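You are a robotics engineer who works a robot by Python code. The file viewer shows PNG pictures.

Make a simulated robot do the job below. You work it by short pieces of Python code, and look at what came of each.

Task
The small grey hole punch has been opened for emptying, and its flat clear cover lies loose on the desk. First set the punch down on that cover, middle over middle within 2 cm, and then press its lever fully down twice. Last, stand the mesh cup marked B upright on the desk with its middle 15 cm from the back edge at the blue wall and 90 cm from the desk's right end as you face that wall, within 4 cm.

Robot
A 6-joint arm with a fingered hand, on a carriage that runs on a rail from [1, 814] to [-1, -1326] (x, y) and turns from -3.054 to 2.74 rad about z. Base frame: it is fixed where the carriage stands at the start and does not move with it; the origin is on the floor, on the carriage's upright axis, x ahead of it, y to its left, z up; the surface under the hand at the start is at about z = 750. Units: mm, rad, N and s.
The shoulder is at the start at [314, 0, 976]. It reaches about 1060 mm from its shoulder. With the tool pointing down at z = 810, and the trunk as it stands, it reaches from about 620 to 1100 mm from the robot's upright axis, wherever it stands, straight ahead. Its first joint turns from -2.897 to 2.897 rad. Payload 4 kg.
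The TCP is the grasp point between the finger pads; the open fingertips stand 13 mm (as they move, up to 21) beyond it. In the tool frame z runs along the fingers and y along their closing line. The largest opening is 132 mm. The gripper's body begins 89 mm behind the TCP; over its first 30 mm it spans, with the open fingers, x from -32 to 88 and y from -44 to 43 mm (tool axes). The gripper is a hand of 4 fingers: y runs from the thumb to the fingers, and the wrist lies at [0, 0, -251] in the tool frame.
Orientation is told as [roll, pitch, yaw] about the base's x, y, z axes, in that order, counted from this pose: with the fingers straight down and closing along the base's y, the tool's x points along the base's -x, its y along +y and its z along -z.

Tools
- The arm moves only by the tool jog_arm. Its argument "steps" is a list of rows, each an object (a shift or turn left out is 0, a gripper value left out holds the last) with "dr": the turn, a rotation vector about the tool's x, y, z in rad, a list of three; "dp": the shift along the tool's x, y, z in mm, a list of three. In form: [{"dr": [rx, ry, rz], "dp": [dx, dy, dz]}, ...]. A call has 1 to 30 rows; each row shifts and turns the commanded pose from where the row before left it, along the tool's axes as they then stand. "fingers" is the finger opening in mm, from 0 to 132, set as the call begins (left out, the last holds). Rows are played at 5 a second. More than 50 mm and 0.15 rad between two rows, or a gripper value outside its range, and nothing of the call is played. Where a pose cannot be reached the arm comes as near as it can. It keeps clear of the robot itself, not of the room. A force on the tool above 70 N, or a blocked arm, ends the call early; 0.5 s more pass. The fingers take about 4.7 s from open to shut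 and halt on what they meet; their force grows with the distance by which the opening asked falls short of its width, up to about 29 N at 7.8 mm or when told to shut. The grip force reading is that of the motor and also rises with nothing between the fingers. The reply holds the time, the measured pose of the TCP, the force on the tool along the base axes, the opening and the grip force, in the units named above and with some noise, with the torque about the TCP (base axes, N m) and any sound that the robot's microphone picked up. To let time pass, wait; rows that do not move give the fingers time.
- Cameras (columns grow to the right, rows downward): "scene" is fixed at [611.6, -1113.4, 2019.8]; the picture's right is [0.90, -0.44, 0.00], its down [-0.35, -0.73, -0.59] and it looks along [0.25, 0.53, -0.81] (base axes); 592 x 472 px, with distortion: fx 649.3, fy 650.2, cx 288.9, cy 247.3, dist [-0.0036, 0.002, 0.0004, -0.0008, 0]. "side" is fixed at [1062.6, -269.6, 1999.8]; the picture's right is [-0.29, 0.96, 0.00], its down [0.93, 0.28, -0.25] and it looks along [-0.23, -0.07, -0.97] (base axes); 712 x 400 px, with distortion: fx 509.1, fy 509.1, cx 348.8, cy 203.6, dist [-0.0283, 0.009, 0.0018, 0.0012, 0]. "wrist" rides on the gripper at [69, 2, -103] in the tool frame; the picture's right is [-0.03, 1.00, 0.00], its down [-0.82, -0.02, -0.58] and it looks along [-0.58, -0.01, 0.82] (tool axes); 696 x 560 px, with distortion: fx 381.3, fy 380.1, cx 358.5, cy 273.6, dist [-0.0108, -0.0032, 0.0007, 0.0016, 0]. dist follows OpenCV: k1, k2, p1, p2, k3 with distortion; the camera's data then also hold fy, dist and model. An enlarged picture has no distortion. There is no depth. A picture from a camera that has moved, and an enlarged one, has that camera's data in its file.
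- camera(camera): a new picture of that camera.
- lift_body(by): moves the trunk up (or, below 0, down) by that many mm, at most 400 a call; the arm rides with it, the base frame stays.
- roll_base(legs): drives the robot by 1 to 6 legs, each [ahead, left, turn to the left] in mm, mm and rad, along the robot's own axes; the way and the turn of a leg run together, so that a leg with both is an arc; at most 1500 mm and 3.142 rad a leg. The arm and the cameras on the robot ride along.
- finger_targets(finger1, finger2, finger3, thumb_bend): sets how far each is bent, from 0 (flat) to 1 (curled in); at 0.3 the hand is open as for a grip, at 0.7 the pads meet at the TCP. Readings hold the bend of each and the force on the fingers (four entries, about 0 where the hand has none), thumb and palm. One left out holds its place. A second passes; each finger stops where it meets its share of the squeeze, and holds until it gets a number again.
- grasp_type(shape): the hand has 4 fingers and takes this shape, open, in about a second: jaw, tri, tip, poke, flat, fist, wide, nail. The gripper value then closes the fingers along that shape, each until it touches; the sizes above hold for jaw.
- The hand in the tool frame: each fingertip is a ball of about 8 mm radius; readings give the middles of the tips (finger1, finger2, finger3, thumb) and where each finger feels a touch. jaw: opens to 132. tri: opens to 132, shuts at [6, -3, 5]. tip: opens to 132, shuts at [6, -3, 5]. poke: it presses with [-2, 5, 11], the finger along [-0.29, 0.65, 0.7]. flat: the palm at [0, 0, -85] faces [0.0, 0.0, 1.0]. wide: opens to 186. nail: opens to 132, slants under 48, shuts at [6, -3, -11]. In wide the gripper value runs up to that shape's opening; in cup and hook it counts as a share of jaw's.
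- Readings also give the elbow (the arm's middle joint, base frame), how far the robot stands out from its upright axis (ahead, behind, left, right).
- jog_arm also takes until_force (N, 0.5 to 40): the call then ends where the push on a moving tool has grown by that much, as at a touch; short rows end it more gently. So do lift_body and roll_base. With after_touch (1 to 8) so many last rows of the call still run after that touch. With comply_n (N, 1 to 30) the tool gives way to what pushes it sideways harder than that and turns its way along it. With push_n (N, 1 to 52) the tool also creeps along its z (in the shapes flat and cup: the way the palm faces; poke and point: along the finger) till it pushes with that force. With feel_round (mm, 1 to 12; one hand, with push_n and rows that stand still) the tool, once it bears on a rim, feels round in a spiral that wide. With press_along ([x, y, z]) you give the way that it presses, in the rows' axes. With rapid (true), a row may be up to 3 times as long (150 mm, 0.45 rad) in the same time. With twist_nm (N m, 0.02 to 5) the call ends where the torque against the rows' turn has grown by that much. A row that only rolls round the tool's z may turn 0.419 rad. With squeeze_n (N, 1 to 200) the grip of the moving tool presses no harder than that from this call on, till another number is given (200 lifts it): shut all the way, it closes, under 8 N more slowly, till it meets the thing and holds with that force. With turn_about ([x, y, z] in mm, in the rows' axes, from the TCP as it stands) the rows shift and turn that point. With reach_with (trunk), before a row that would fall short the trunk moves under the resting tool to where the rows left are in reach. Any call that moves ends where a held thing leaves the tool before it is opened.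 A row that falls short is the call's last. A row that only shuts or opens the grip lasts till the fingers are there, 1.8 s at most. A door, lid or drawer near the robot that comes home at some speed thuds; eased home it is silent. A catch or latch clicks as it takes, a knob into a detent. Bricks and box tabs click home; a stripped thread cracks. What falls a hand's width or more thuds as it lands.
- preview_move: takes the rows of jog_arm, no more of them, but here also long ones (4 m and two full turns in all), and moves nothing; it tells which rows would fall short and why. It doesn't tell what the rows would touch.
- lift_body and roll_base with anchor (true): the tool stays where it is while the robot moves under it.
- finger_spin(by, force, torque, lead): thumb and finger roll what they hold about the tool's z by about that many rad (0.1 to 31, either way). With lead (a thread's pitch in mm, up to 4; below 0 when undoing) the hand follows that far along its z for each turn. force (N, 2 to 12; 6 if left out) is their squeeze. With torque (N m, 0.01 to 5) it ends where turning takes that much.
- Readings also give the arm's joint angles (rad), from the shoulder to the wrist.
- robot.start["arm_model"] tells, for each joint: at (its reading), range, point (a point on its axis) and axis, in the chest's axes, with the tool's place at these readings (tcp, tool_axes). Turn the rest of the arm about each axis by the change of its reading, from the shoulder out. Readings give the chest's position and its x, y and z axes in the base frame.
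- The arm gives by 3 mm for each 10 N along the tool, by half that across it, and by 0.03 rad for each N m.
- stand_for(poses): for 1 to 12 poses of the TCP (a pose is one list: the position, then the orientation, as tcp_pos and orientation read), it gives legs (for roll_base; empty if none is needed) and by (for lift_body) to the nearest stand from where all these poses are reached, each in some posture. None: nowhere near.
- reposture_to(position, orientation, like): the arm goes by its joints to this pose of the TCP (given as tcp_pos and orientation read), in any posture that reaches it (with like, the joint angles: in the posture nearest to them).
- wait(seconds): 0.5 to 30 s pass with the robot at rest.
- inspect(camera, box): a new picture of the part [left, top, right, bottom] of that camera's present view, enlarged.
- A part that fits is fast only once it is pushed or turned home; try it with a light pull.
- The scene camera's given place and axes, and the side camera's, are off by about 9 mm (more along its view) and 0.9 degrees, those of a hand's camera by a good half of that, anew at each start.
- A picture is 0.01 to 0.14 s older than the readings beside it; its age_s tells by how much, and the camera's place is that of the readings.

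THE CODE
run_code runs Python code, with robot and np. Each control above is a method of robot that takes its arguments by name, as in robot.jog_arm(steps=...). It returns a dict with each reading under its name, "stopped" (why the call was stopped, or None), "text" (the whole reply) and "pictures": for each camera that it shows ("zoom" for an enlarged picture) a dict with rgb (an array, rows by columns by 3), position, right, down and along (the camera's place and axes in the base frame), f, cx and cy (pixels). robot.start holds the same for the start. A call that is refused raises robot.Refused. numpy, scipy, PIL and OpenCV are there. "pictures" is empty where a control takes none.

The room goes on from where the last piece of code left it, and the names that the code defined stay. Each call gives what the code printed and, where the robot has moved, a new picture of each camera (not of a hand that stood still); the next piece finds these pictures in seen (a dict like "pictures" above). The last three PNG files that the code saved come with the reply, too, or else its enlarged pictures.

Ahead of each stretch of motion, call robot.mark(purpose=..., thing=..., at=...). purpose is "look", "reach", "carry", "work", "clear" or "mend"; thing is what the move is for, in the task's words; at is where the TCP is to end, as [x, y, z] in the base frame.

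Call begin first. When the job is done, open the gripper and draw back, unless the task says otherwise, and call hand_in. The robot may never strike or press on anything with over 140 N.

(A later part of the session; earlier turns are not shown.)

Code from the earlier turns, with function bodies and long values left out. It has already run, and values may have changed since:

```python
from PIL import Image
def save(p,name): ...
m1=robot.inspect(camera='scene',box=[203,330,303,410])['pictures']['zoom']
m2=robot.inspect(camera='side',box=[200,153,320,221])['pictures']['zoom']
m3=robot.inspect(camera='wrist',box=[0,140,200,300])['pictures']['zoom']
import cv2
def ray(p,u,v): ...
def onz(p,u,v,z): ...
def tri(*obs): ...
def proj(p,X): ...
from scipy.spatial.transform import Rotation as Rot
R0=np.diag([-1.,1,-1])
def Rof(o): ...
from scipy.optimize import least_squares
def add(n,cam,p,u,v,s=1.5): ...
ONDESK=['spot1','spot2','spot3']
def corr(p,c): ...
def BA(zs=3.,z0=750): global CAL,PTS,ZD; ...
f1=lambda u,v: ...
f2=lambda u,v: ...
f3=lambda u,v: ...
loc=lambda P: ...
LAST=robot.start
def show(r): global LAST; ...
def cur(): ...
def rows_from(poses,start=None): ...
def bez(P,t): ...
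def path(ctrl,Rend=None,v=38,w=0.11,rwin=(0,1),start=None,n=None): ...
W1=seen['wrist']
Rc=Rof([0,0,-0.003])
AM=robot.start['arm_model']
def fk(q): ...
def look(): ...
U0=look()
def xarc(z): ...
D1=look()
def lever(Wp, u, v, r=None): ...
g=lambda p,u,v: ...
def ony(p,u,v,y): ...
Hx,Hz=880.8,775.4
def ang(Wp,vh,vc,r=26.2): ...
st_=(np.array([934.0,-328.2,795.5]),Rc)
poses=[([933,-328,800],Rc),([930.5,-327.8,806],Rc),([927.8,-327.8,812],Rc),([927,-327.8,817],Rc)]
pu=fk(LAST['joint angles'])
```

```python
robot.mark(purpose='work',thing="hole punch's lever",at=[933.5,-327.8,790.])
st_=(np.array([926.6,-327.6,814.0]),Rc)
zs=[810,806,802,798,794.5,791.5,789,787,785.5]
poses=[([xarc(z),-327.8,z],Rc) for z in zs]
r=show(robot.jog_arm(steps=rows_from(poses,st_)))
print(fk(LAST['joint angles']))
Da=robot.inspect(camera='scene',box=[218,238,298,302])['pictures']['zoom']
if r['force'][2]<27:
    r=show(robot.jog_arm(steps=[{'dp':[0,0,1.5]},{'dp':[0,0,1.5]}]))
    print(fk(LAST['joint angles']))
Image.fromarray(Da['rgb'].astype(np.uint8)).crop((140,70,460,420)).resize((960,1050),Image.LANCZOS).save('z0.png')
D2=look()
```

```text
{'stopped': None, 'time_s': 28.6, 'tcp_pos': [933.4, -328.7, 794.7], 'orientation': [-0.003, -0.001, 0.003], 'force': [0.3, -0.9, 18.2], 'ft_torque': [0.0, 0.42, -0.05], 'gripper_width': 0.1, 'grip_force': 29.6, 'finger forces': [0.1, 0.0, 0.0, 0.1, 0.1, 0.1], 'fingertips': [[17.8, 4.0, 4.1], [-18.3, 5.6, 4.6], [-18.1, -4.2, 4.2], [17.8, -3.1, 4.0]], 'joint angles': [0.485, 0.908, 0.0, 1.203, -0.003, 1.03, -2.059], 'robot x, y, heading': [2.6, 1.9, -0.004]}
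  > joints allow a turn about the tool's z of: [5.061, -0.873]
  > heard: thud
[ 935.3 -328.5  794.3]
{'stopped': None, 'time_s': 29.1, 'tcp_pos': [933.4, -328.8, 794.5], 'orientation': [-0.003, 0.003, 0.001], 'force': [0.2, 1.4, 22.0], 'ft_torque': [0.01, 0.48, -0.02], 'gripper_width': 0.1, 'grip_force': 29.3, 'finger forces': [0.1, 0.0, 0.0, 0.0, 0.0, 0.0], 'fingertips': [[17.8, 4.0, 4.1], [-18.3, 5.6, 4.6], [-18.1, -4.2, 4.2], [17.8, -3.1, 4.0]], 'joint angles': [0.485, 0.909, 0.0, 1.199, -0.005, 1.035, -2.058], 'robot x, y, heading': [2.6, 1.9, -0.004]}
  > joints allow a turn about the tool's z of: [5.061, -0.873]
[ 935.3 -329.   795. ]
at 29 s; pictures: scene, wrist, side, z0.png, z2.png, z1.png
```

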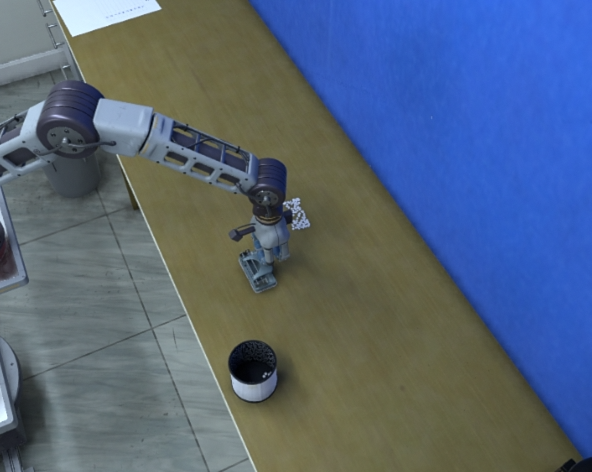

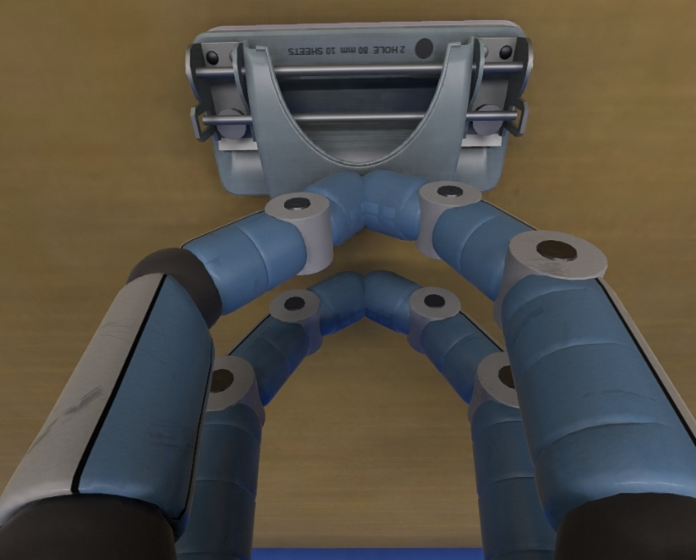

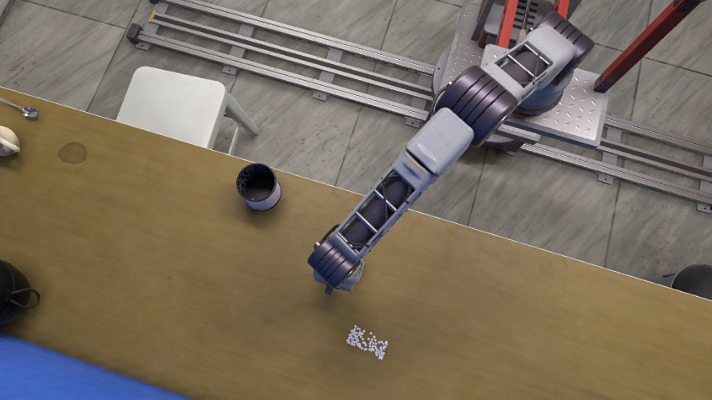

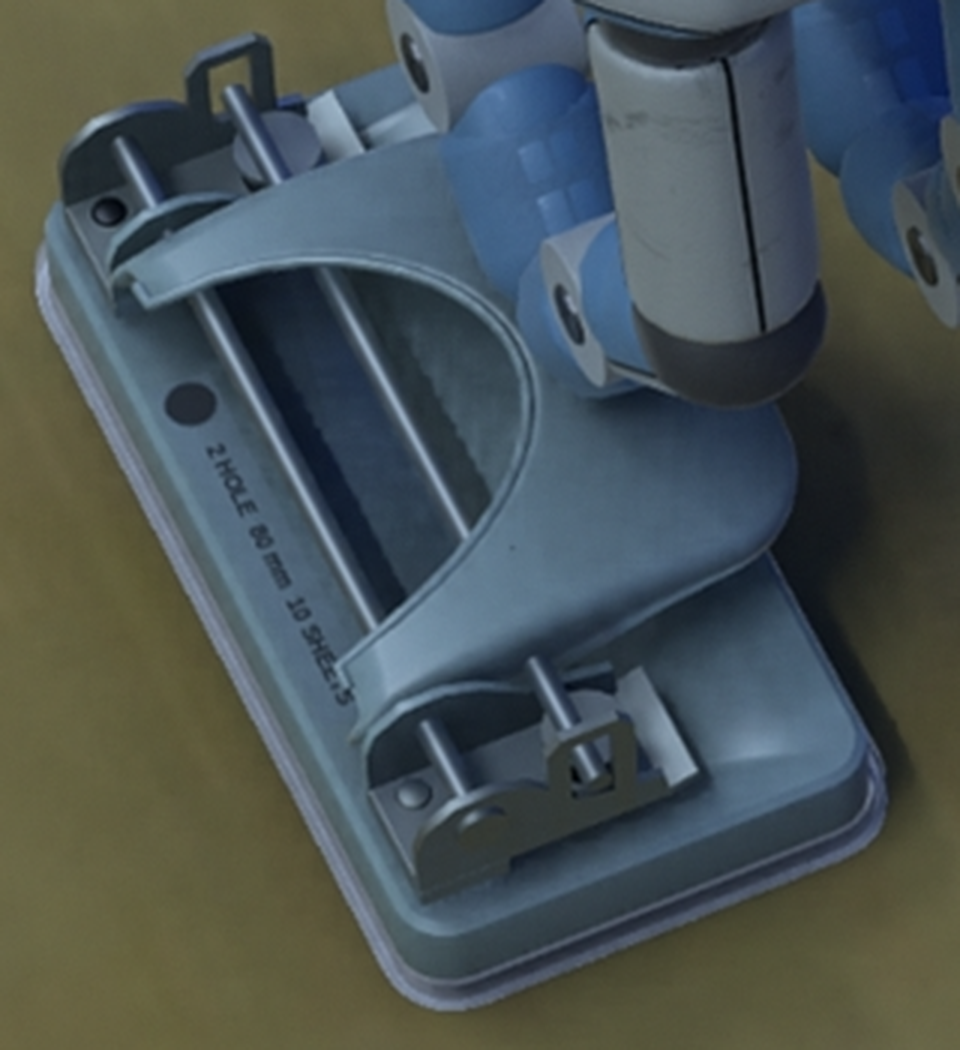

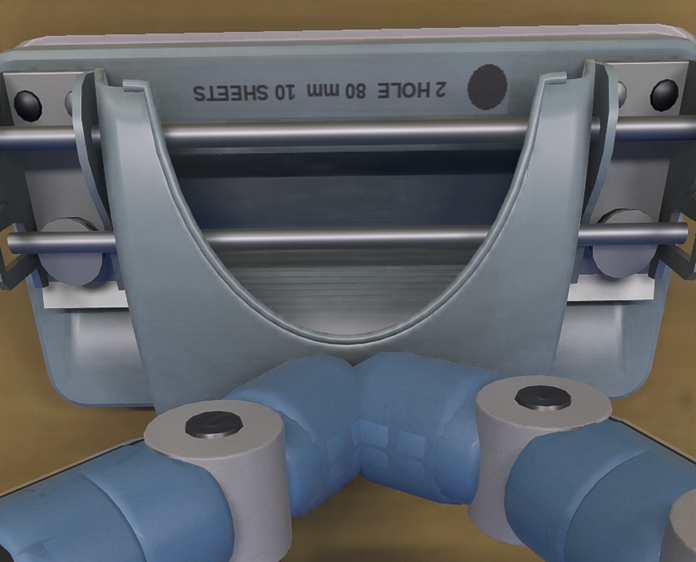

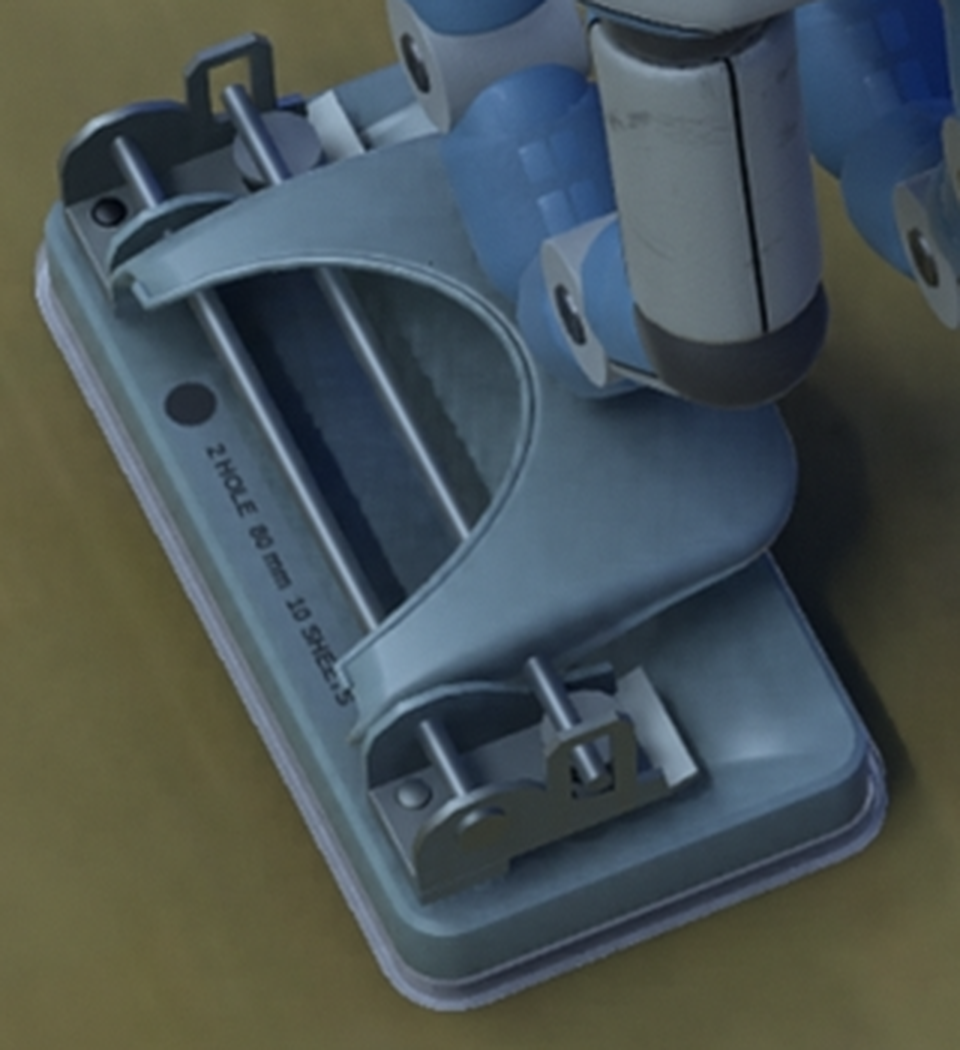

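```python
BA()
M1,M2=corr(m1,CAL['scene']),corr(m2,CAL['side'])
T,_=tri((M1,292,192),(M2,335.5,171.5)); print('top',T)
def circ(P):
    P=np.array(P)[:,:2]; s=least_squares(lambda c:np.linalg.norm(P-c[:2],axis=1)-c[2],[*P.mean(0),45]); return s.x,s.fun
print(circ([onz(M1,*q,T[2]) for q in[(148,200),(295,60),(436,190),(290,324)]]))
print(circ([onz(M2,*q,T[2]) for q in[(218,175),(337,58),(454,168),(335,285)]]))
print('bottom',circ([onz(M1,*q,752) for q in[(170,335),(300,433),(440,305),(215,403),(395,395)]]),circ([onz(M2,*q,752) for q in[(482,230),(370,339),(290,308),(450,305)]]))
for W_,pins in((W1,[(640,201),(92,210),(694,272)]),):
    for u,v in pins+[(614,198),(127,208),(696,268)]:
        o,d=ray(W_,u,v); Rw=Rof([-0.002,0.005,-0.14]); o=Rw.T@(o-[1053.5,-212.4,812.8]); d=Rw.T@d; print('pin',o+d*(28-o[0])/d[0])
Rl=Rof([0,-0.5,-1.15])
st_=(np.array([933.8,-328,782.5]),Rc)
PA=[([933.8,-328,789],Rc),([933.5,-328,797],Rc),([931,-328,806],Rc),([927,-328,818],Rc)]
PB=path([[905,-328,930],[760,-300,965]],Rl,start=(np.array([927,-328,818.]),Rc),w=0.085,rwin=(0.08,1))
print(len(PB),robot.preview_move(steps=rows_from(PA+PB,st_))['text'])
for ty in(-600,-750,-900):
    print(ty,robot.stand_for(poses=[[781,-574,805,0,-0.6,-0.5],[1148,ty,805,0,-0.6,-0.35],[1148,ty,850,0,-0.6,-0.35]])['text'])
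```

```text
cost 7.526509603174736 128 desk 749.1942094664582 1.3350152556515944
[[ 0.1 -1.8  2.2 -8.4 -7.5  3. ]
 [ 0.9 -4.3 -2.6  6.9  9.  -3.6]
 [-1.4  1.5  1.2  0.6  6.   0.6]]
nearR [ 878.9 -370.6  753.4] [1.  0.9 1.4]
nearL [ 879.2 -282.5  753.8] [1.  1.  1.4]
farL [ 917.3 -282.6  753.6] [1.  1.  1.4]
farR [ 917.  -370.7  753.4] [1.  0.9 1.4]
spot1 [ 940.1 -331.1  749.2] [1.  0.9 1.3]
spot2 [ 930.1 -263.1  749.2] [1.  1.  1.3]
pdot [1036.1 -189.2  758.1] [1.  1.  1.5]
rivR [1028.  -252.2  762.1] [1.  1.  1.4]
rivL [1040.4 -165.9  762.3] [1.1 1.  1.5]
spot3 [ 994.5 -207.1  749.2] [1.  1.  1.3]
tip0 [ 676.8 -203.1  988.6] [0.9 0.9 0.9]
tip1 [ 712.7 -203.6  988.8] [0.9 0.9 0.9]
tip2 [ 712.6 -352.6  988.8] [0.8 0.8 0.9]
tip3 [ 676.6 -352.8  988.6] [0.8 0.8 0.9]
top [ 781.2 -574.2  842.6]
(array([ 781.5, -573.2,   48. ]), array([ 0., -0.,  0., -0.]))
(array([ 780.7, -574.2,   48.3]), array([-0.2,  0.2, -0.2,  0.2]))
bottom (array([ 780.7, -573.3,   48.1]), array([ 0.1,  0.4,  0.1, -0.3, -0.3])) (array([ 781. , -573.6,   48.3]), array([-0. , -0.1,  0. ,  0.1]))
pin [ 28.   70.4 -14.7]
pin [ 28.  -69.8 -12. ]
pin [ 28.   61.8 -45.5]
pin [ 28.   65.  -12.6]
pin [ 28.  -60.7 -11.4]
pin [ 28.   63.1 -44.2]
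18 every row is in reach
fingertips at the last pose, as now bent (base frame): [[758.0, -285.0, 954.0], [771.0, -313.0, 971.0], [763.0, -317.0, 971.0], [751.0, -288.0, 954.0]]
-600 legs: [[-0.4, -450.9, 0.0]]
by: 0.0
-750 legs: [[-0.6, -600.9, 0.0]]
by: 0.0
-900 legs: [[-0.7, -750.9, 0.0]]
by: 0.0
at 29 s; pictures: scene, wrist, side
```

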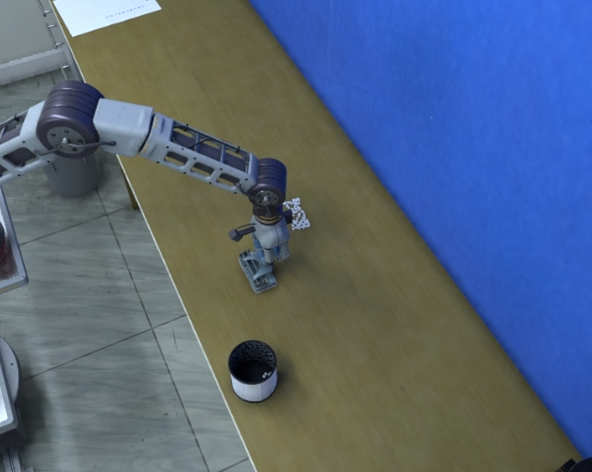

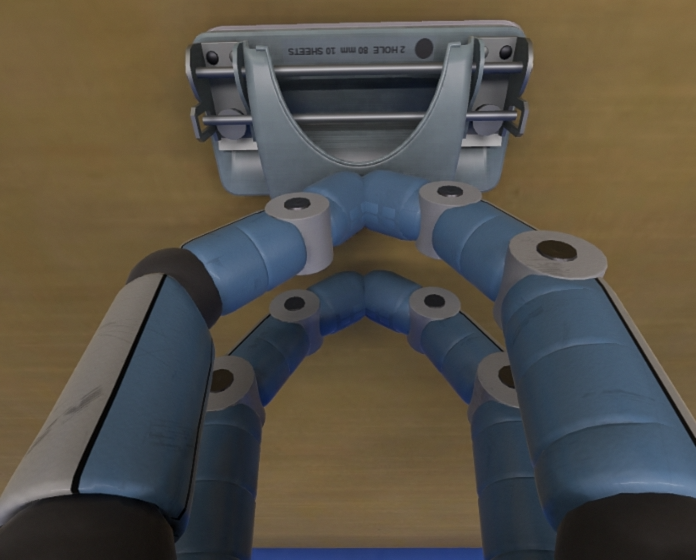

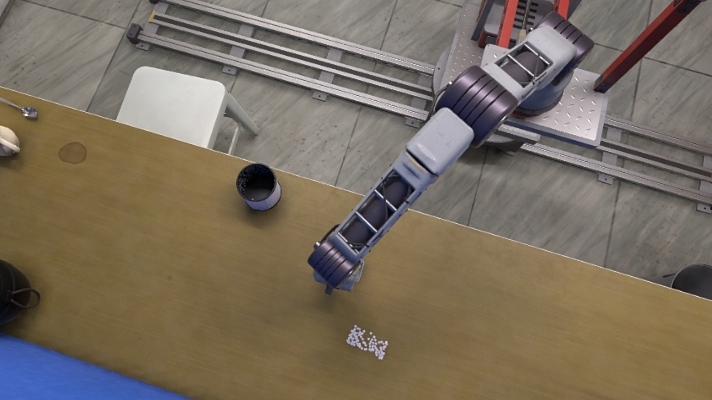

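```python
robot.mark(purpose='clear',thing="hole punch's lever",at=[927.,-328.,818.])
r=show(robot.jog_arm(steps=rows_from(PA,st_)))
robot.mark(purpose='reach',thing='mesh cup marked B',at=[760.,-330.,950.])
s2_=(np.array([927,-328,818.]),Rc)
Rl=Rof([0,-0.55,-1.1])
PB=path([[905,-328,930],[760,-330,950]],Rl,start=s2_,w=0.08,rwin=(0.08,1))
r=show(robot.jog_arm(steps=rows_from(PB,s2_),fingers=124))
```

```text
{'stopped': None, 'time_s': 30.3, 'tcp_pos': [926.1, -327.9, 820.8], 'orientation': [0.001, -0.003, 0.003], 'force': [0.1, -0.8, -1.1], 'ft_torque': [0.03, -0.05, 0.0], 'gripper_width': 0.1, 'grip_force': 29.2, 'finger forces': [0.0, 0.0, 0.1, 0.0, 0.0, 0.1], 'fingertips': [[18.3, 5.0, 4.7], [-18.3, 5.6, 4.6], [-18.1, -4.2, 4.2], [19.1, -3.4, 4.0]], 'joint angles': [0.492, 0.859, 0.0, 1.229, 0.002, 1.051, -2.066], 'robot x, y, heading': [2.6, 1.9, -0.004]}
  > joints allow a turn about the tool's z of: [5.061, -0.873]
{'stopped': None, 'time_s': 34.6, 'tcp_pos': [759.7, -329.1, 950.6], 'orientation': [0.002, -0.552, -1.097], 'force': [1.3, -0.1, -0.1], 'ft_torque': [0.02, 0.0, 0.02], 'gripper_width': 124.3, 'grip_force': 0.1, 'finger forces': [0.0, 0.0, 0.0, 0.0, 0.1, 0.0], 'fingertips': [[18.3, 70.5, 5.1], [-18.1, 70.0, 5.1], [-17.4, -70.0, 5.3], [18.6, -70.5, 5.8]], 'joint angles': [0.506, 0.215, 0.0, 2.072, -0.681, 0.476, -0.429], 'robot x, y, heading': [2.6, 1.9, -0.004]}
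  > joints allow a turn about the tool's z of: [3.316, -2.618]
at 35 s; pictures: scene, wrist, side
```

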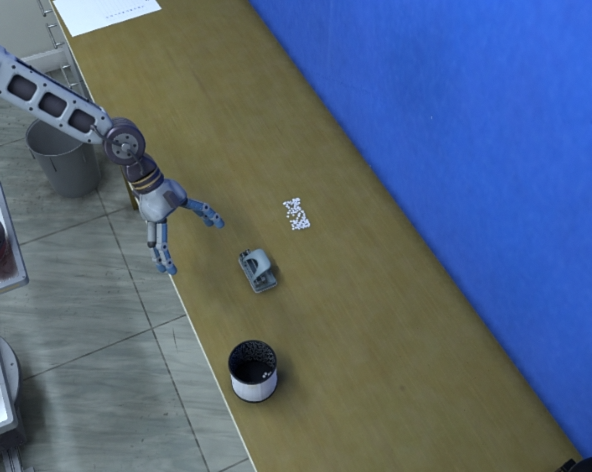

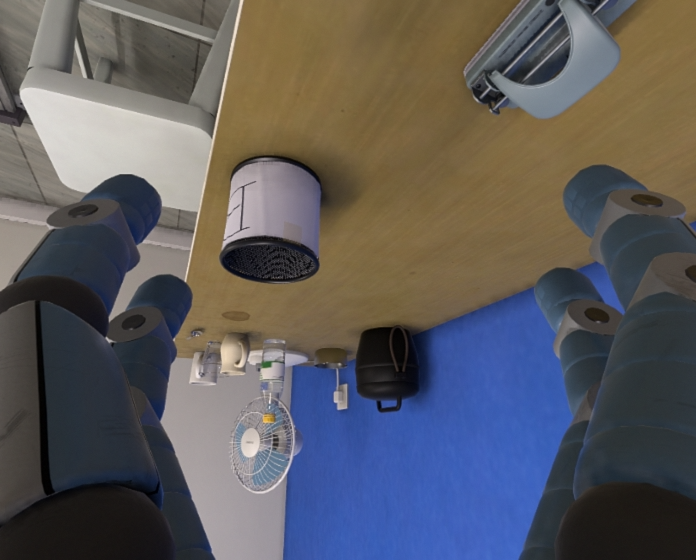

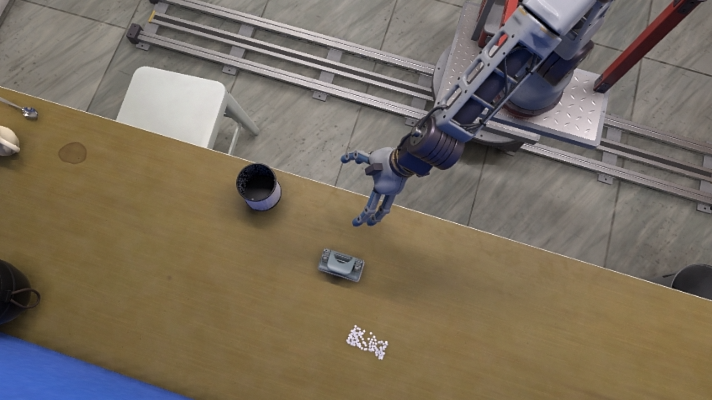

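```python
WL=seen['wrist']
e0=robot.inspect(camera='wrist',box=[160,280,360,440])['pictures']['zoom']; save(e0,'z1.png')
e1=robot.inspect(camera='wrist',box=[160,296,276,389])['pictures']['zoom']; save(e1,'z2.png')
e2=robot.inspect(camera='wrist',box=[250,310,366,403])['pictures']['zoom']; save(e2,'z3.png')
for p in(WL,e0,e1,e2): print(p['position'],np.array(p['along'])*1000)
```

```text
[ 709.1 -228.2 1000.8] [ 407.3 -823.6 -394.5]
[ 709.1 -228.2 1000.8] [ 407.3 -823.6 -394.5]
[ 709.1 -228.2 1000.8] [ 407.3 -823.6 -394.5]
[ 709.1 -228.2 1000.8] [ 407.3 -823.6 -394.5]
at 35 s; pictures: z1.png, z2.png, z3.png
```

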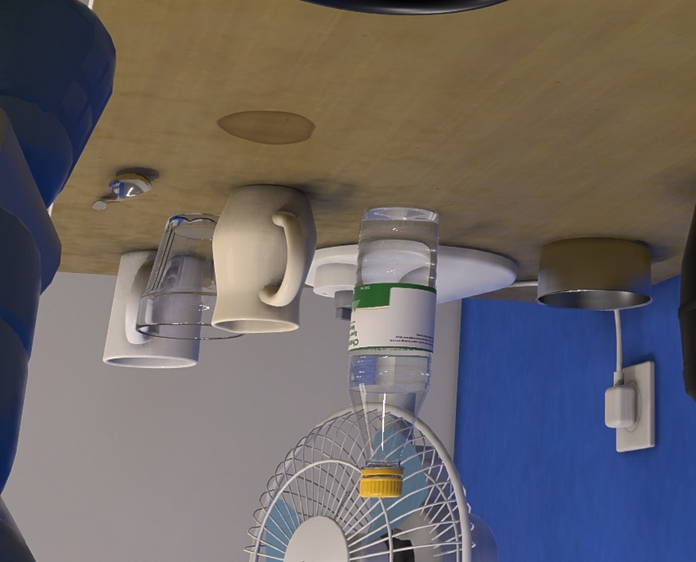

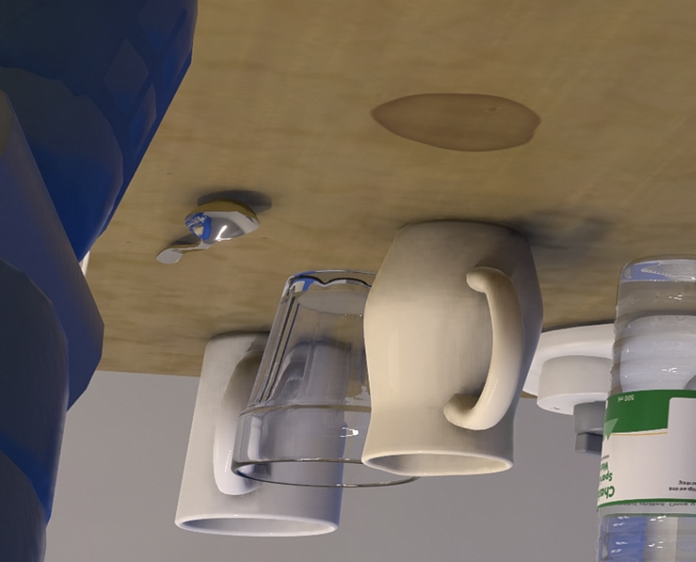

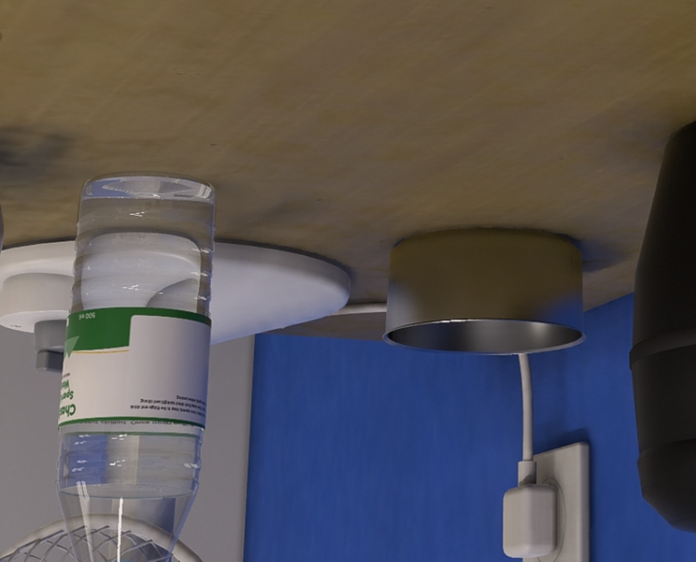

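```python
sa=robot.inspect(camera='side',box=[0,90,160,180])['pictures']['zoom']; save(sa,'z1.png')
ec=robot.inspect(camera='wrist',box=[180,130,380,290])['pictures']['zoom']; save(ec,'z2.png')
ed=robot.inspect(camera='wrist',box=[400,240,560,369])['pictures']['zoom']; save(ed,'z3.png')
def rep():
    E1,E2,WW=corr(e1,CAL['wrist']),corr(e2,CAL['wrist']),corr(WL,CAL['wrist'])
    print('end',onz(E1,100,371,ZD),onz(E1,196,377,ZD),onz(E1,528,397,ZD),onz(E2,262,333.5,ZD),onz(E2,380,340.5,ZD))
    print('back',onz(E2,588,311,ZD),onz(E2,632,293,ZD),onz(WW,420,332,ZD),onz(WW,530,289,ZD))
    print('front',onz(E1,87,265,ZD),onz(WW,243,0,ZD),onz(WW,190,265,ZD))
    print('stain',[onz(E1,*q,ZD) for q in[(371,112),(541,121),(450,93),(465,151)]])
rep()
```

```text
end [  731.  -1635.7   749.2] [  780.7 -1635.8   749.2] [  965.2 -1633.6   749.2] [ 1135.4 -1639.    749.2] [ 1213.4 -1637.8   749.2]
back [ 1295.3 -1496.9   749.2] [ 1295.3 -1435.6   749.2] [ 1293.7 -1040.2   749.2] [1302.4 -690.   749.2]
front [  713.9 -1371.7   749.2] [ 713.6 -394.2  749.2] [ 715.1 -831.   749.2]
stain [array([  797.6, -1079.9,   749.2]), array([  856.7, -1067.3,   749.2]), array([  820. , -1045.5,   749.2]), array([  838. , -1118.3,   749.2])]
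at 35 s; pictures: z1.png, z2.png, z3.png
```

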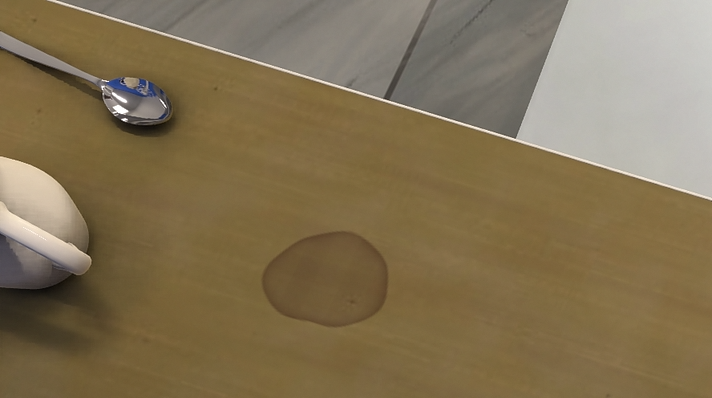

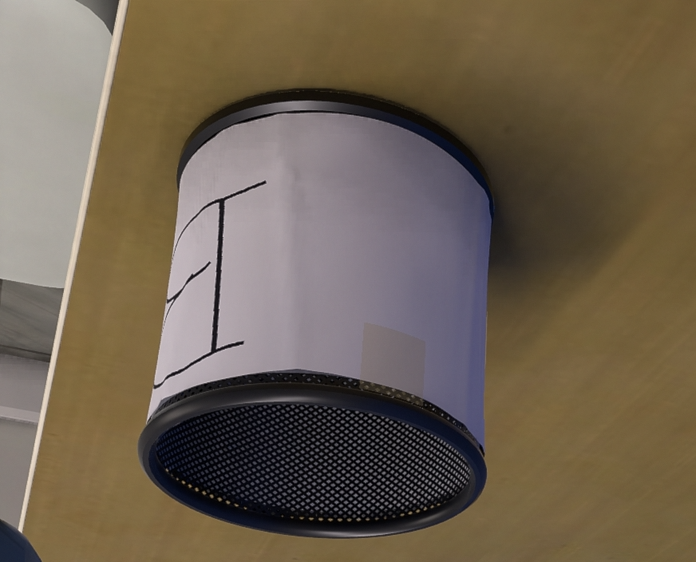

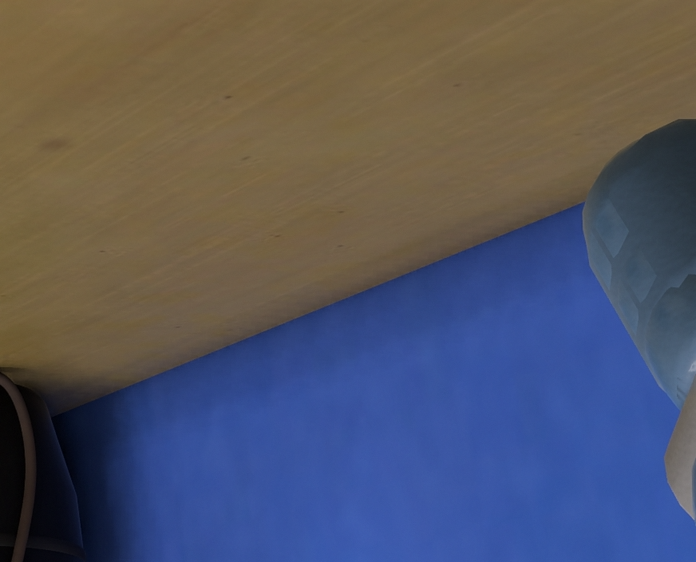

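```python
sb=robot.inspect(camera='side',box=[0,240,284,400])['pictures']['zoom']
SA,SB=corr(sa,CAL['side']),corr(sb,CAL['side']); ED,E1=corr(ed,CAL['wrist']),corr(e1,CAL['wrist'])
print(onz(SA,352,301.5,ZD),onz(E1,493,108,ZD))
print(onz(SB,427,93,ZD),onz(ED,55,145,ZD)); print(onz(SB,474,144,ZD),onz(ED,228,97,ZD))
print('back',onz(ED,60,413,ZD),onz(ED,580,204,ZD))
add('s4','side',sa,352,301.5,1.5);add('s4','wrist',e1,493,108,3)
add('s5','side',sb,427,93,1.5);add('s5','wrist',ed,55,145,3)
add('s6','side',sb,474,144.5,1);add('s6','wrist',ed,228,97,3)
ONDESK+=['s4','s5','s6']; BA(); rep()
ED=corr(ed,CAL['wrist']); print('back',onz(ED,60,413,ZD),onz(ED,580,204,ZD))
Ssi=corr(seen['side'],CAL['side']); WW=corr(WL,CAL['wrist'])
print('stool seat corner',tri((Ssi,224,87),(WW,24,88)),'foot',onz(Ssi,257,134,0))
print('carriage',onz(Ssi,490,148,100),onz(Ssi,470,108,740),onz(Ssi,600,143,740))
```

```text
[  834.9 -1067.5   749.2] [  837.4 -1057.7   749.2]
[1053.3 -720.8  749.2] [1054.9 -716.9  749.2]
[1086.2 -657.6  749.2] [1088.3 -653.8  749.2]
back [ 1295.7 -1072.8   749.2] [1299.4 -679.   749.2]
cost 9.81918435804727 143 desk 749.1822690296706 1.2555750767592433
[[ 0.1 -2.8  3.1 -8.6 -7.  -0.1]
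 [ 1.4 -5.5 -1.2  5.   8.1 -6.7]
 [-0.6  1.8  1.7 -0.5  4.5 -2.1]]
nearR [ 880.1 -370.4  753.4] [0.8 0.8 1.3]
nearL [ 880.2 -282.3  753.7] [0.8 0.9 1.3]
farL [ 918.2 -282.4  753.6] [0.8 0.9 1.3]
farR [ 918.2 -370.5  753.5] [0.8 0.9 1.3]
spot1 [ 941.3 -330.8  749.2] [0.8 0.9 1.3]
spot2 [ 931.  -262.9  749.2] [0.8 0.9 1.3]
pdot [1036.7 -188.8  758.2] [0.9 0.9 1.5]
rivR [1028.7 -251.8  762.3] [0.9 0.9 1.3]
rivL [1040.9 -165.6  762.3] [1.  1.  1.5]
spot3 [ 995.3 -206.8  749.2] [0.8 0.9 1.3]
tip0 [ 677.  -203.2  988.6] [0.8 0.9 0.9]
tip1 [ 712.8 -203.7  988.8] [0.9 0.9 0.9]
tip2 [ 713.  -352.6  988.7] [0.8 0.8 0.9]
tip3 [ 677.1 -352.8  988.4] [0.8 0.8 0.9]
s4 [  838.5 -1066.2   749.2] [1.2 2.7 1.3]
s5 [1055.8 -719.3  749.2] [1.4 1.9 1.3]
s6 [1088.9 -655.8  749.2] [1.2 1.6 1.3]
end [  731.2 -1655.3   749.2] [  781.5 -1654.8   749.2] [  968.  -1650.3   749.2] [ 1139.5 -1653.7   749.2] [ 1217.9 -1651.6   749.2]
back [ 1299.4 -1506.8   749.2] [ 1299.1 -1444.4   749.2] [ 1295.5 -1043.4   749.2] [1302.3 -690.7  749.2]
front [  714.  -1385.    749.2] [ 714.  -395.2  749.2] [ 715.3 -835.3  749.2]
stain [array([  798.4, -1087. ,   749.2]), array([  857.9, -1073.8,   749.2]), array([  820.9, -1051.9,   749.2]), array([  839.1, -1125.8,   749.2])]
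back [ 1297.6 -1076.3   749.2] [1299.2 -679.7  749.2]
stool seat corner (array([ 406.6, -897.4,  445.9]), [0.4, 0.4]) foot [ 383.4 -865.6    0. ]
carriage [193.4  70.  100. ] [ 388.  -122.5  740. ] [380.  234.5 740. ]
at 35 s; pictures: 069_zoom.png
```

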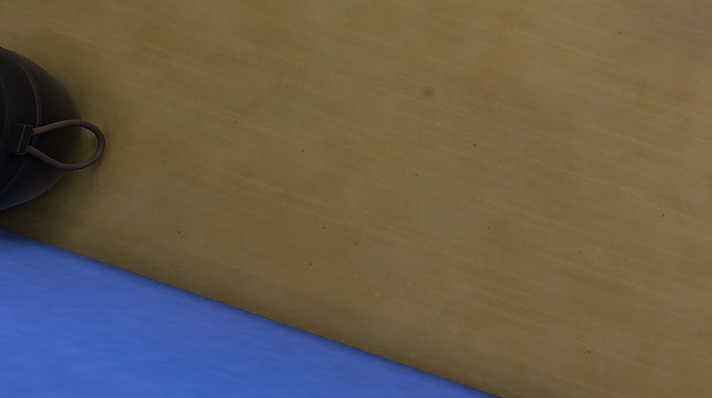

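```python
M1,M2=corr(m1,CAL['scene']),corr(m2,CAL['side'])
T,_=tri((M1,292,192),(M2,335.5,171.5),(corr(ec,CAL['wrist']),312,463)); print('top',T,_)
CU=np.mean([circ([onz(M1,*q,752) for q in[(170,335),(300,433),(440,305),(215,403),(395,395)]])[0],circ([onz(M2,*q,752) for q in[(482,230),(370,339),(290,308),(450,305)]])[0]],0)[:2]; print(CU)
ims=[]
for p in(corr(m3,CAL['wrist']),corr(ec,CAL['wrist']),M1):
    A,Z=np.meshgrid(np.radians(np.linspace(100,240,336)),np.linspace(845,750,285))
    P=np.stack([CU[0]+46.5*np.cos(A),CU[1]+46.5*np.sin(A),Z],-1); d=P-p['position']; z=d@p['along']
    im=cv2.remap(p['rgb'].astype(np.uint8),(p['cx']+p['f']*(d@p['right'])/z).astype('f'),(p['cy']+p['f']*(d@p['down'])/z).astype('f'),cv2.INTER_LINEAR)
    im[(d[...,0]*np.cos(A)+d[...,1]*np.sin(A))>0]=0; ims.append(im)
Image.fromarray(np.hstack(ims)).save('z1.png')
def fkR(q,ch):
    R=np.eye(3); t=np.zeros(3)
    for a0,a,pt,ax in zip(AM['at'],q,AM['point'],AM['axis']):
        Q=Rot.from_rotvec(np.array(ax)*(a-a0)).as_matrix(); pt=np.array(pt); t=t+R@(pt-Q@pt); R=R@Q
    return R@np.array(AM['tcp'])+t+ch,R@R0
def ik(p,R,q0,ch):
    def f(q):
        a,B=fkR(q,ch); return np.r_[a-p,300*Rot.from_matrix(B@R.T).as_rotvec(),0.5*(q-q0)]
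    s=least_squares(f,q0); return s.x,np.linalg.norm(s.fun[:6])
np.set_printoptions(precision=2,suppress=True)
def sim(r1,r2,th,y1,y2):
    q=np.array(LAST['joint angles']); ch=np.array([314.5,-0.6+r1,975.3]); tot=np.zeros(7); mx=0;me=0
    G=np.array([*CU,800.]); Rg=Rof([0,-th,y1]); Rt=Rof([0,-th,y2])
    for p,R in path([G-90*Rg[:,2],G],Rg,start=(np.array([760,-330+r1,950.]),Rl),v=30):
        qn,e=ik(p,R,q,ch); tot+=abs(qn-q); mx=max(mx,abs(qn-q).max()); q=qn; me=max(me,e)
    qg=q.copy(); ch[1]+=r2; G[1]+=r2
    for p,R in path([G+[0,0,70],[1149,-752,880],[1149,-752,800]],Rt,start=(G,Rg),v=30,rwin=(.3,.95)):
        qn,e=ik(p,R,q,ch); tot+=abs(qn-q); mx=max(mx,abs(qn-q).max()); q=qn; me=max(me,e)
    print((r1,r2,th,y1,y2),'grasp',qg,'place',q,'tot',tot.sum().round(2),'max',round(mx,2),'err',round(me,1))
for a in[(-200,-178,.55,-1.1,-.45),(-170,-200,.55,-1.1,-.45),(-330,0,.7,-1.1,-.5),(-380,0,.55,-1.1,-.45),(-400,0,.5,-1.1,-.45),(-220,-178,.5,-1.1,-.45),(-250,-178,.4,-1.1,-.4)]: sim(*a)
```

```text
top [ 783. -574.  842.] [0.3, 0.2, 0.1]
[ 782.7 -573.4]
(-200, -178, 0.55, -1.1, -0.45) grasp [ 0.56  0.55  0.    2.06 -1.38  0.28  0.27] place [ 0.42  1.22  0.    0.65 -0.03  0.73 -1.52] tot 7.96 max 0.17 err 0.0
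(-170, -200, 0.55, -1.1, -0.45) grasp [ 0.61  0.57 -0.    2.   -1.3   0.26  0.15] place [ 0.43  1.23  0.    0.61 -0.02  0.75 -1.54] tot 7.72 max 0.17 err 0.0
(-330, 0, 0.7, -1.1, -0.5) grasp [ 0.24  0.49  0.    2.29 -1.82  0.53  1.01] place [ 0.46  1.19  0.    0.76 -0.05  0.49 -1.49] tot 10.65 max 0.25 err 0.0
(-380, 0, 0.55, -1.1, -0.45) grasp [ 0.18  0.45 -0.    2.26 -1.41  0.43  0.66] place [ 0.41  1.21 -0.    0.66 -0.03  0.72 -1.52] tot 9.25 max 0.18 err 0.0
(-400, 0, 0.5, -1.1, -0.45) grasp [ 0.16  0.44  0.    2.24 -1.25  0.42  0.53] place [ 0.39  1.22  0.    0.62 -0.04  0.8  -1.49] tot 8.75 max 0.19 err 0.0
(-220, -178, 0.5, -1.1, -0.45) grasp [ 0.54  0.53  0.    2.06 -1.15  0.28  0.07] place [ 0.39  1.23 -0.    0.61 -0.04  0.81 -1.49] tot 7.17 max 0.17 err 0.0
(-250, -178, 0.4, -1.1, -0.4) grasp [ 0.51  0.52  0.    2.04 -0.74  0.33 -0.3 ] place [ 0.37  1.3   0.    0.42 -0.02  1.02 -1.53] tot 6.13 max 0.22 err 0.0
at 35 s; pictures: z1.png
```

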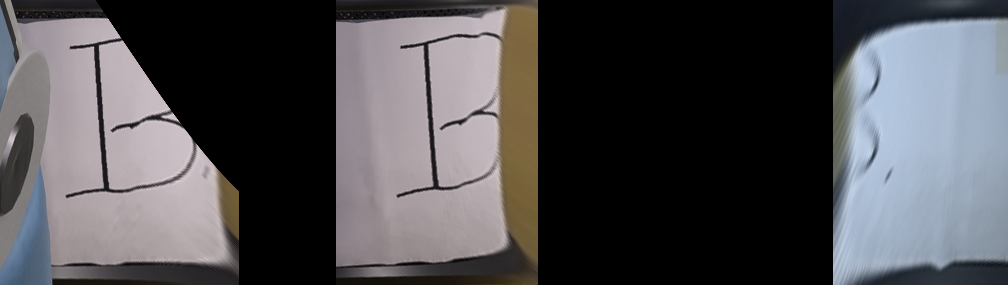

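```python
Rg=Rof([0,-0.55,-1.1]); G=np.array([*CU,802.])-2.6*np.array([np.cos(-1.1),np.sin(-1.1),0])
robot.mark(purpose='reach',thing='mesh cup marked B',at=[float(x) for x in G])
r=show(robot.roll_base(legs=[[0,-200,0]]))
WL2=robot.camera(camera='wrist')['pictures']['wrist']
g1=robot.inspect(camera='wrist',box=[160,286,276,379])['pictures']['zoom']; save(g1,'z1.png')
g2=robot.inspect(camera='wrist',box=[265,300,381,393])['pictures']['zoom']; save(g2,'z2.png')
PRE=G-80*Rg[:,2]
r=show(robot.jog_arm(steps=rows_from(path([PRE],Rg,v=30))))
```

```text
{'stopped': None, 'time_s': 36.0, 'tcp_pos': [759.6, -531.4, 950.7], 'orientation': [0.005, -0.548, -1.093], 'force': [1.3, -1.0, 1.3], 'ft_torque': [0.04, -0.02, 0.07], 'gripper_width': 124.3, 'grip_force': 0.0, 'finger forces': [0.0, 0.0, 0.1, 0.0, 0.0, 0.1], 'fingertips': [[18.3, 70.5, 5.1], [-18.1, 70.0, 5.1], [-17.4, -70.0, 5.3], [18.6, -70.5, 5.8]], 'joint angles': [0.508, 0.215, 0.0, 2.07, -0.675, 0.476, -0.435], 'robot x, y, heading': [2.0, -201.9, 0.001]}
{'stopped': None, 'time_s': 37.4, 'tcp_pos': [762.8, -533.5, 870.7], 'orientation': [0.002, -0.55, -1.101], 'force': [-1.0, 0.5, 0.6], 'ft_torque': [-0.02, 0.01, -0.01], 'gripper_width': 124.3, 'grip_force': 0.1, 'finger forces': [0.0, 0.0, 0.0, 0.1, 0.1, 0.0], 'fingertips': [[18.3, 70.5, 5.1], [-18.1, 70.0, 5.1], [-17.4, -70.0, 5.3], [18.6, -70.5, 5.8]], 'joint angles': [0.506, 0.353, 0.0, 2.138, -1.038, 0.346, -0.033], 'robot x, y, heading': [2.0, -202.3, 0.001]}
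  > joints allow a turn about the tool's z of: [2.967, -2.967]
at 37 s; pictures: scene, wrist, side, z1.png, z2.png
```

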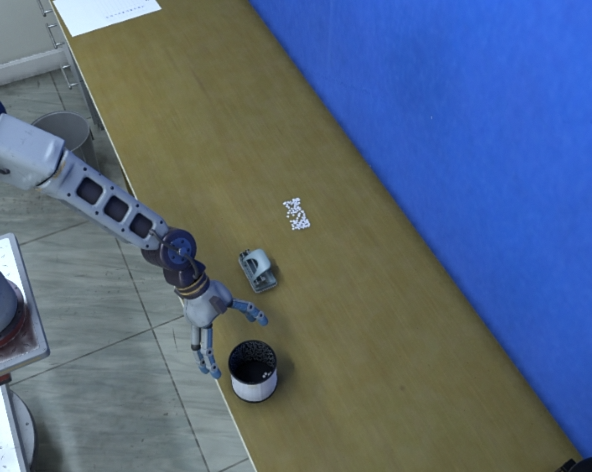

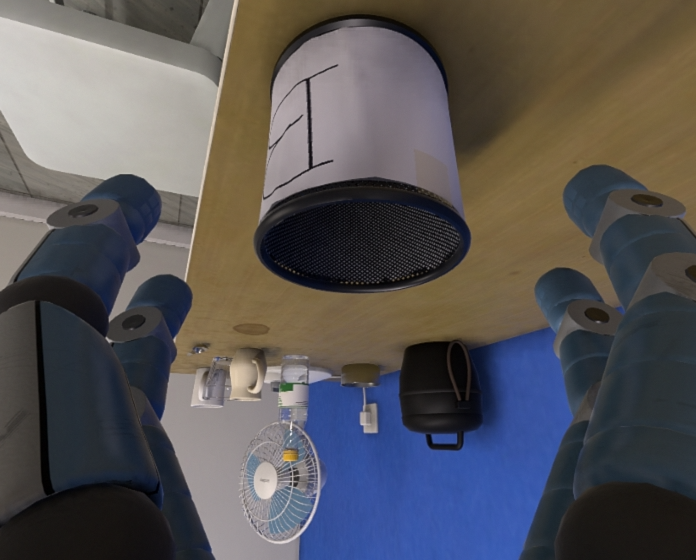

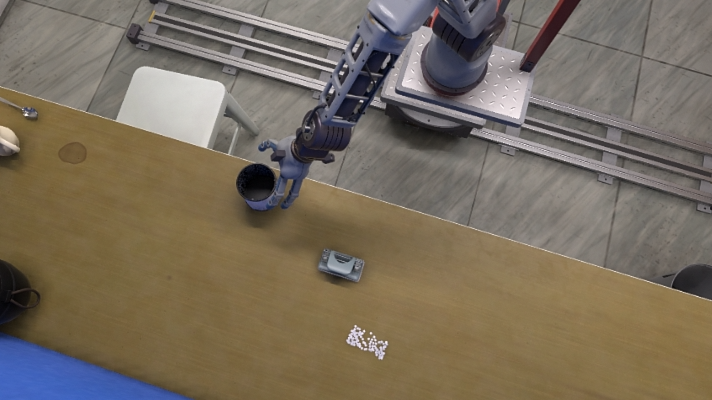

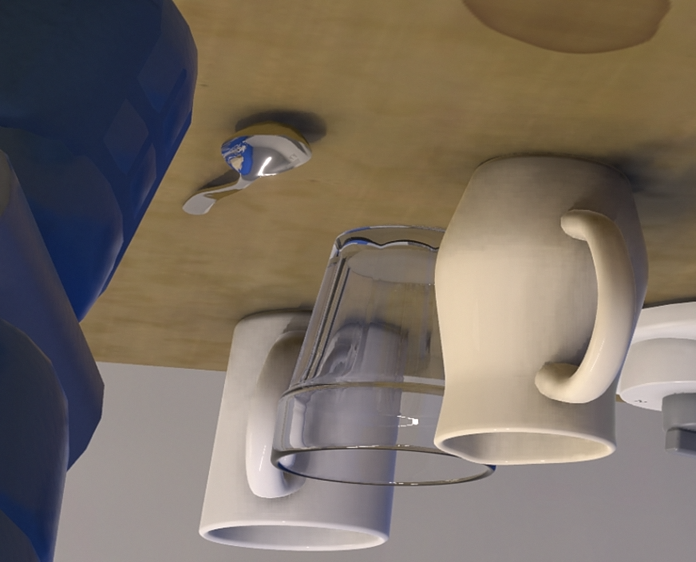

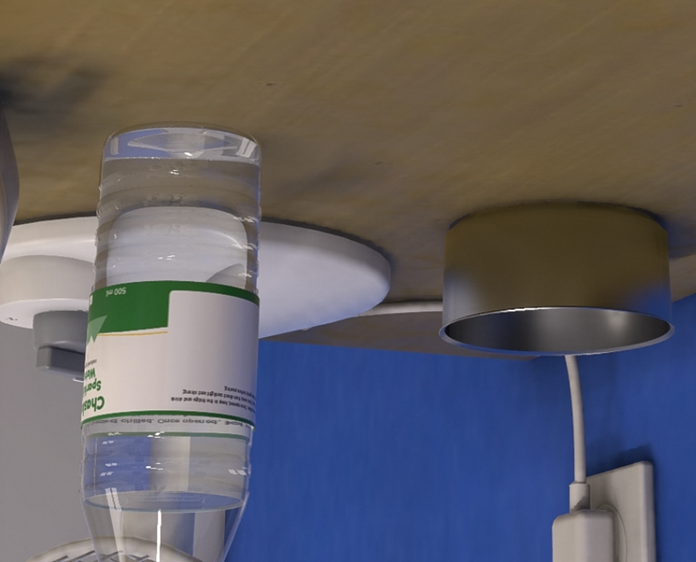

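```python
G1,G2,WW=corr(g1,CAL['wrist']),corr(g2,CAL['wrist']),corr(seen['wrist'],CAL['wrist'])
print('end',onz(G1,100,362.5,ZD),onz(G1,222,371,ZD),onz(G2,275,342,ZD),onz(G2,440,354,ZD),'corner',onz(G2,524,360,ZD),'back',onz(G2,690,294,ZD))
print('rim',circ([onz(WW,*q,842.5) for q in[(254,243),(362,292),(471,238),(362,182)]]))
g3=robot.inspect(camera='wrist',box=[160,290,400,483])['pictures']['zoom']; save(g3,'z1.png')
r=show(robot.jog_arm(steps=rows_from(path([G],Rg,v=22)),fingers=116))
r=show(robot.jog_arm(steps=[{}],fingers=70,squeeze_n=12))
```

```text
end [  727.2  -1663.13   749.18] [  783.09 -1661.15   749.18] [ 1145.02 -1664.27   749.18] [ 1246.06 -1662.62   749.18] corner [ 1299.83 -1661.42   749.18] back [ 1300.67 -1463.1    749.18]
rim (array([ 784.4 , -576.  ,   50.95]), array([-2.15,  1.62, -2.15,  2.67]))
{'stopped': None, 'time_s': 39.0, 'tcp_pos': [780.9, -572.1, 800.7], 'orientation': [0.002, -0.55, -1.101], 'force': [0.2, -0.8, -0.7], 'ft_torque': [-0.01, 0.04, 0.01], 'gripper_width': 114.2, 'grip_force': 0.0, 'finger forces': [0.1, 0.0, 0.1, 0.1, 0.1, 0.0], 'fingertips': [[18.2, 66.5, 4.0], [-17.5, 66.2, 5.1], [-18.1, -66.4, 5.1], [19.2, -66.0, 5.3]], 'joint angles': [0.557, 0.541, 0.0, 2.065, -1.379, 0.279, 0.281], 'robot x, y, heading': [2.0, -202.3, 0.001]}
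  > joints allow a turn about the tool's z of: [2.793, -3.316]
{'stopped': None, 'time_s': 40.7, 'tcp_pos': [780.6, -571.8, 800.9], 'orientation': [0.003, -0.548, -1.104], 'force': [1.2, 0.2, 1.4], 'ft_torque': [0.07, 0.02, 0.01], 'gripper_width': 82.2, 'grip_force': 11.8, 'finger forces': [10.1, 10.6, 12.8, 0.0, 7.6, 0.1], 'fingertips': [[18.0, 47.1, 5.5], [-17.5, 49.2, 5.2], [-18.3, -51.4, 4.7], [18.2, -49.0, 4.7]], 'joint angles': [0.557, 0.539, 0.0, 2.065, -1.374, 0.278, 0.276], 'robot x, y, heading': [2.0, -202.3, 0.001]}
  > mean force: [0.15, 0.08, 0.06]
  > touch: [[17.5, 42.3, 6.0], [-16.8, 44.3, 3.3], [-17.1, -45.8, 4.0], [17.1, -44.2, 6.0]]
  > joints allow a turn about the tool's z of: [2.793, -3.316]
at 41 s; pictures: scene, wrist, side, z1.png
```

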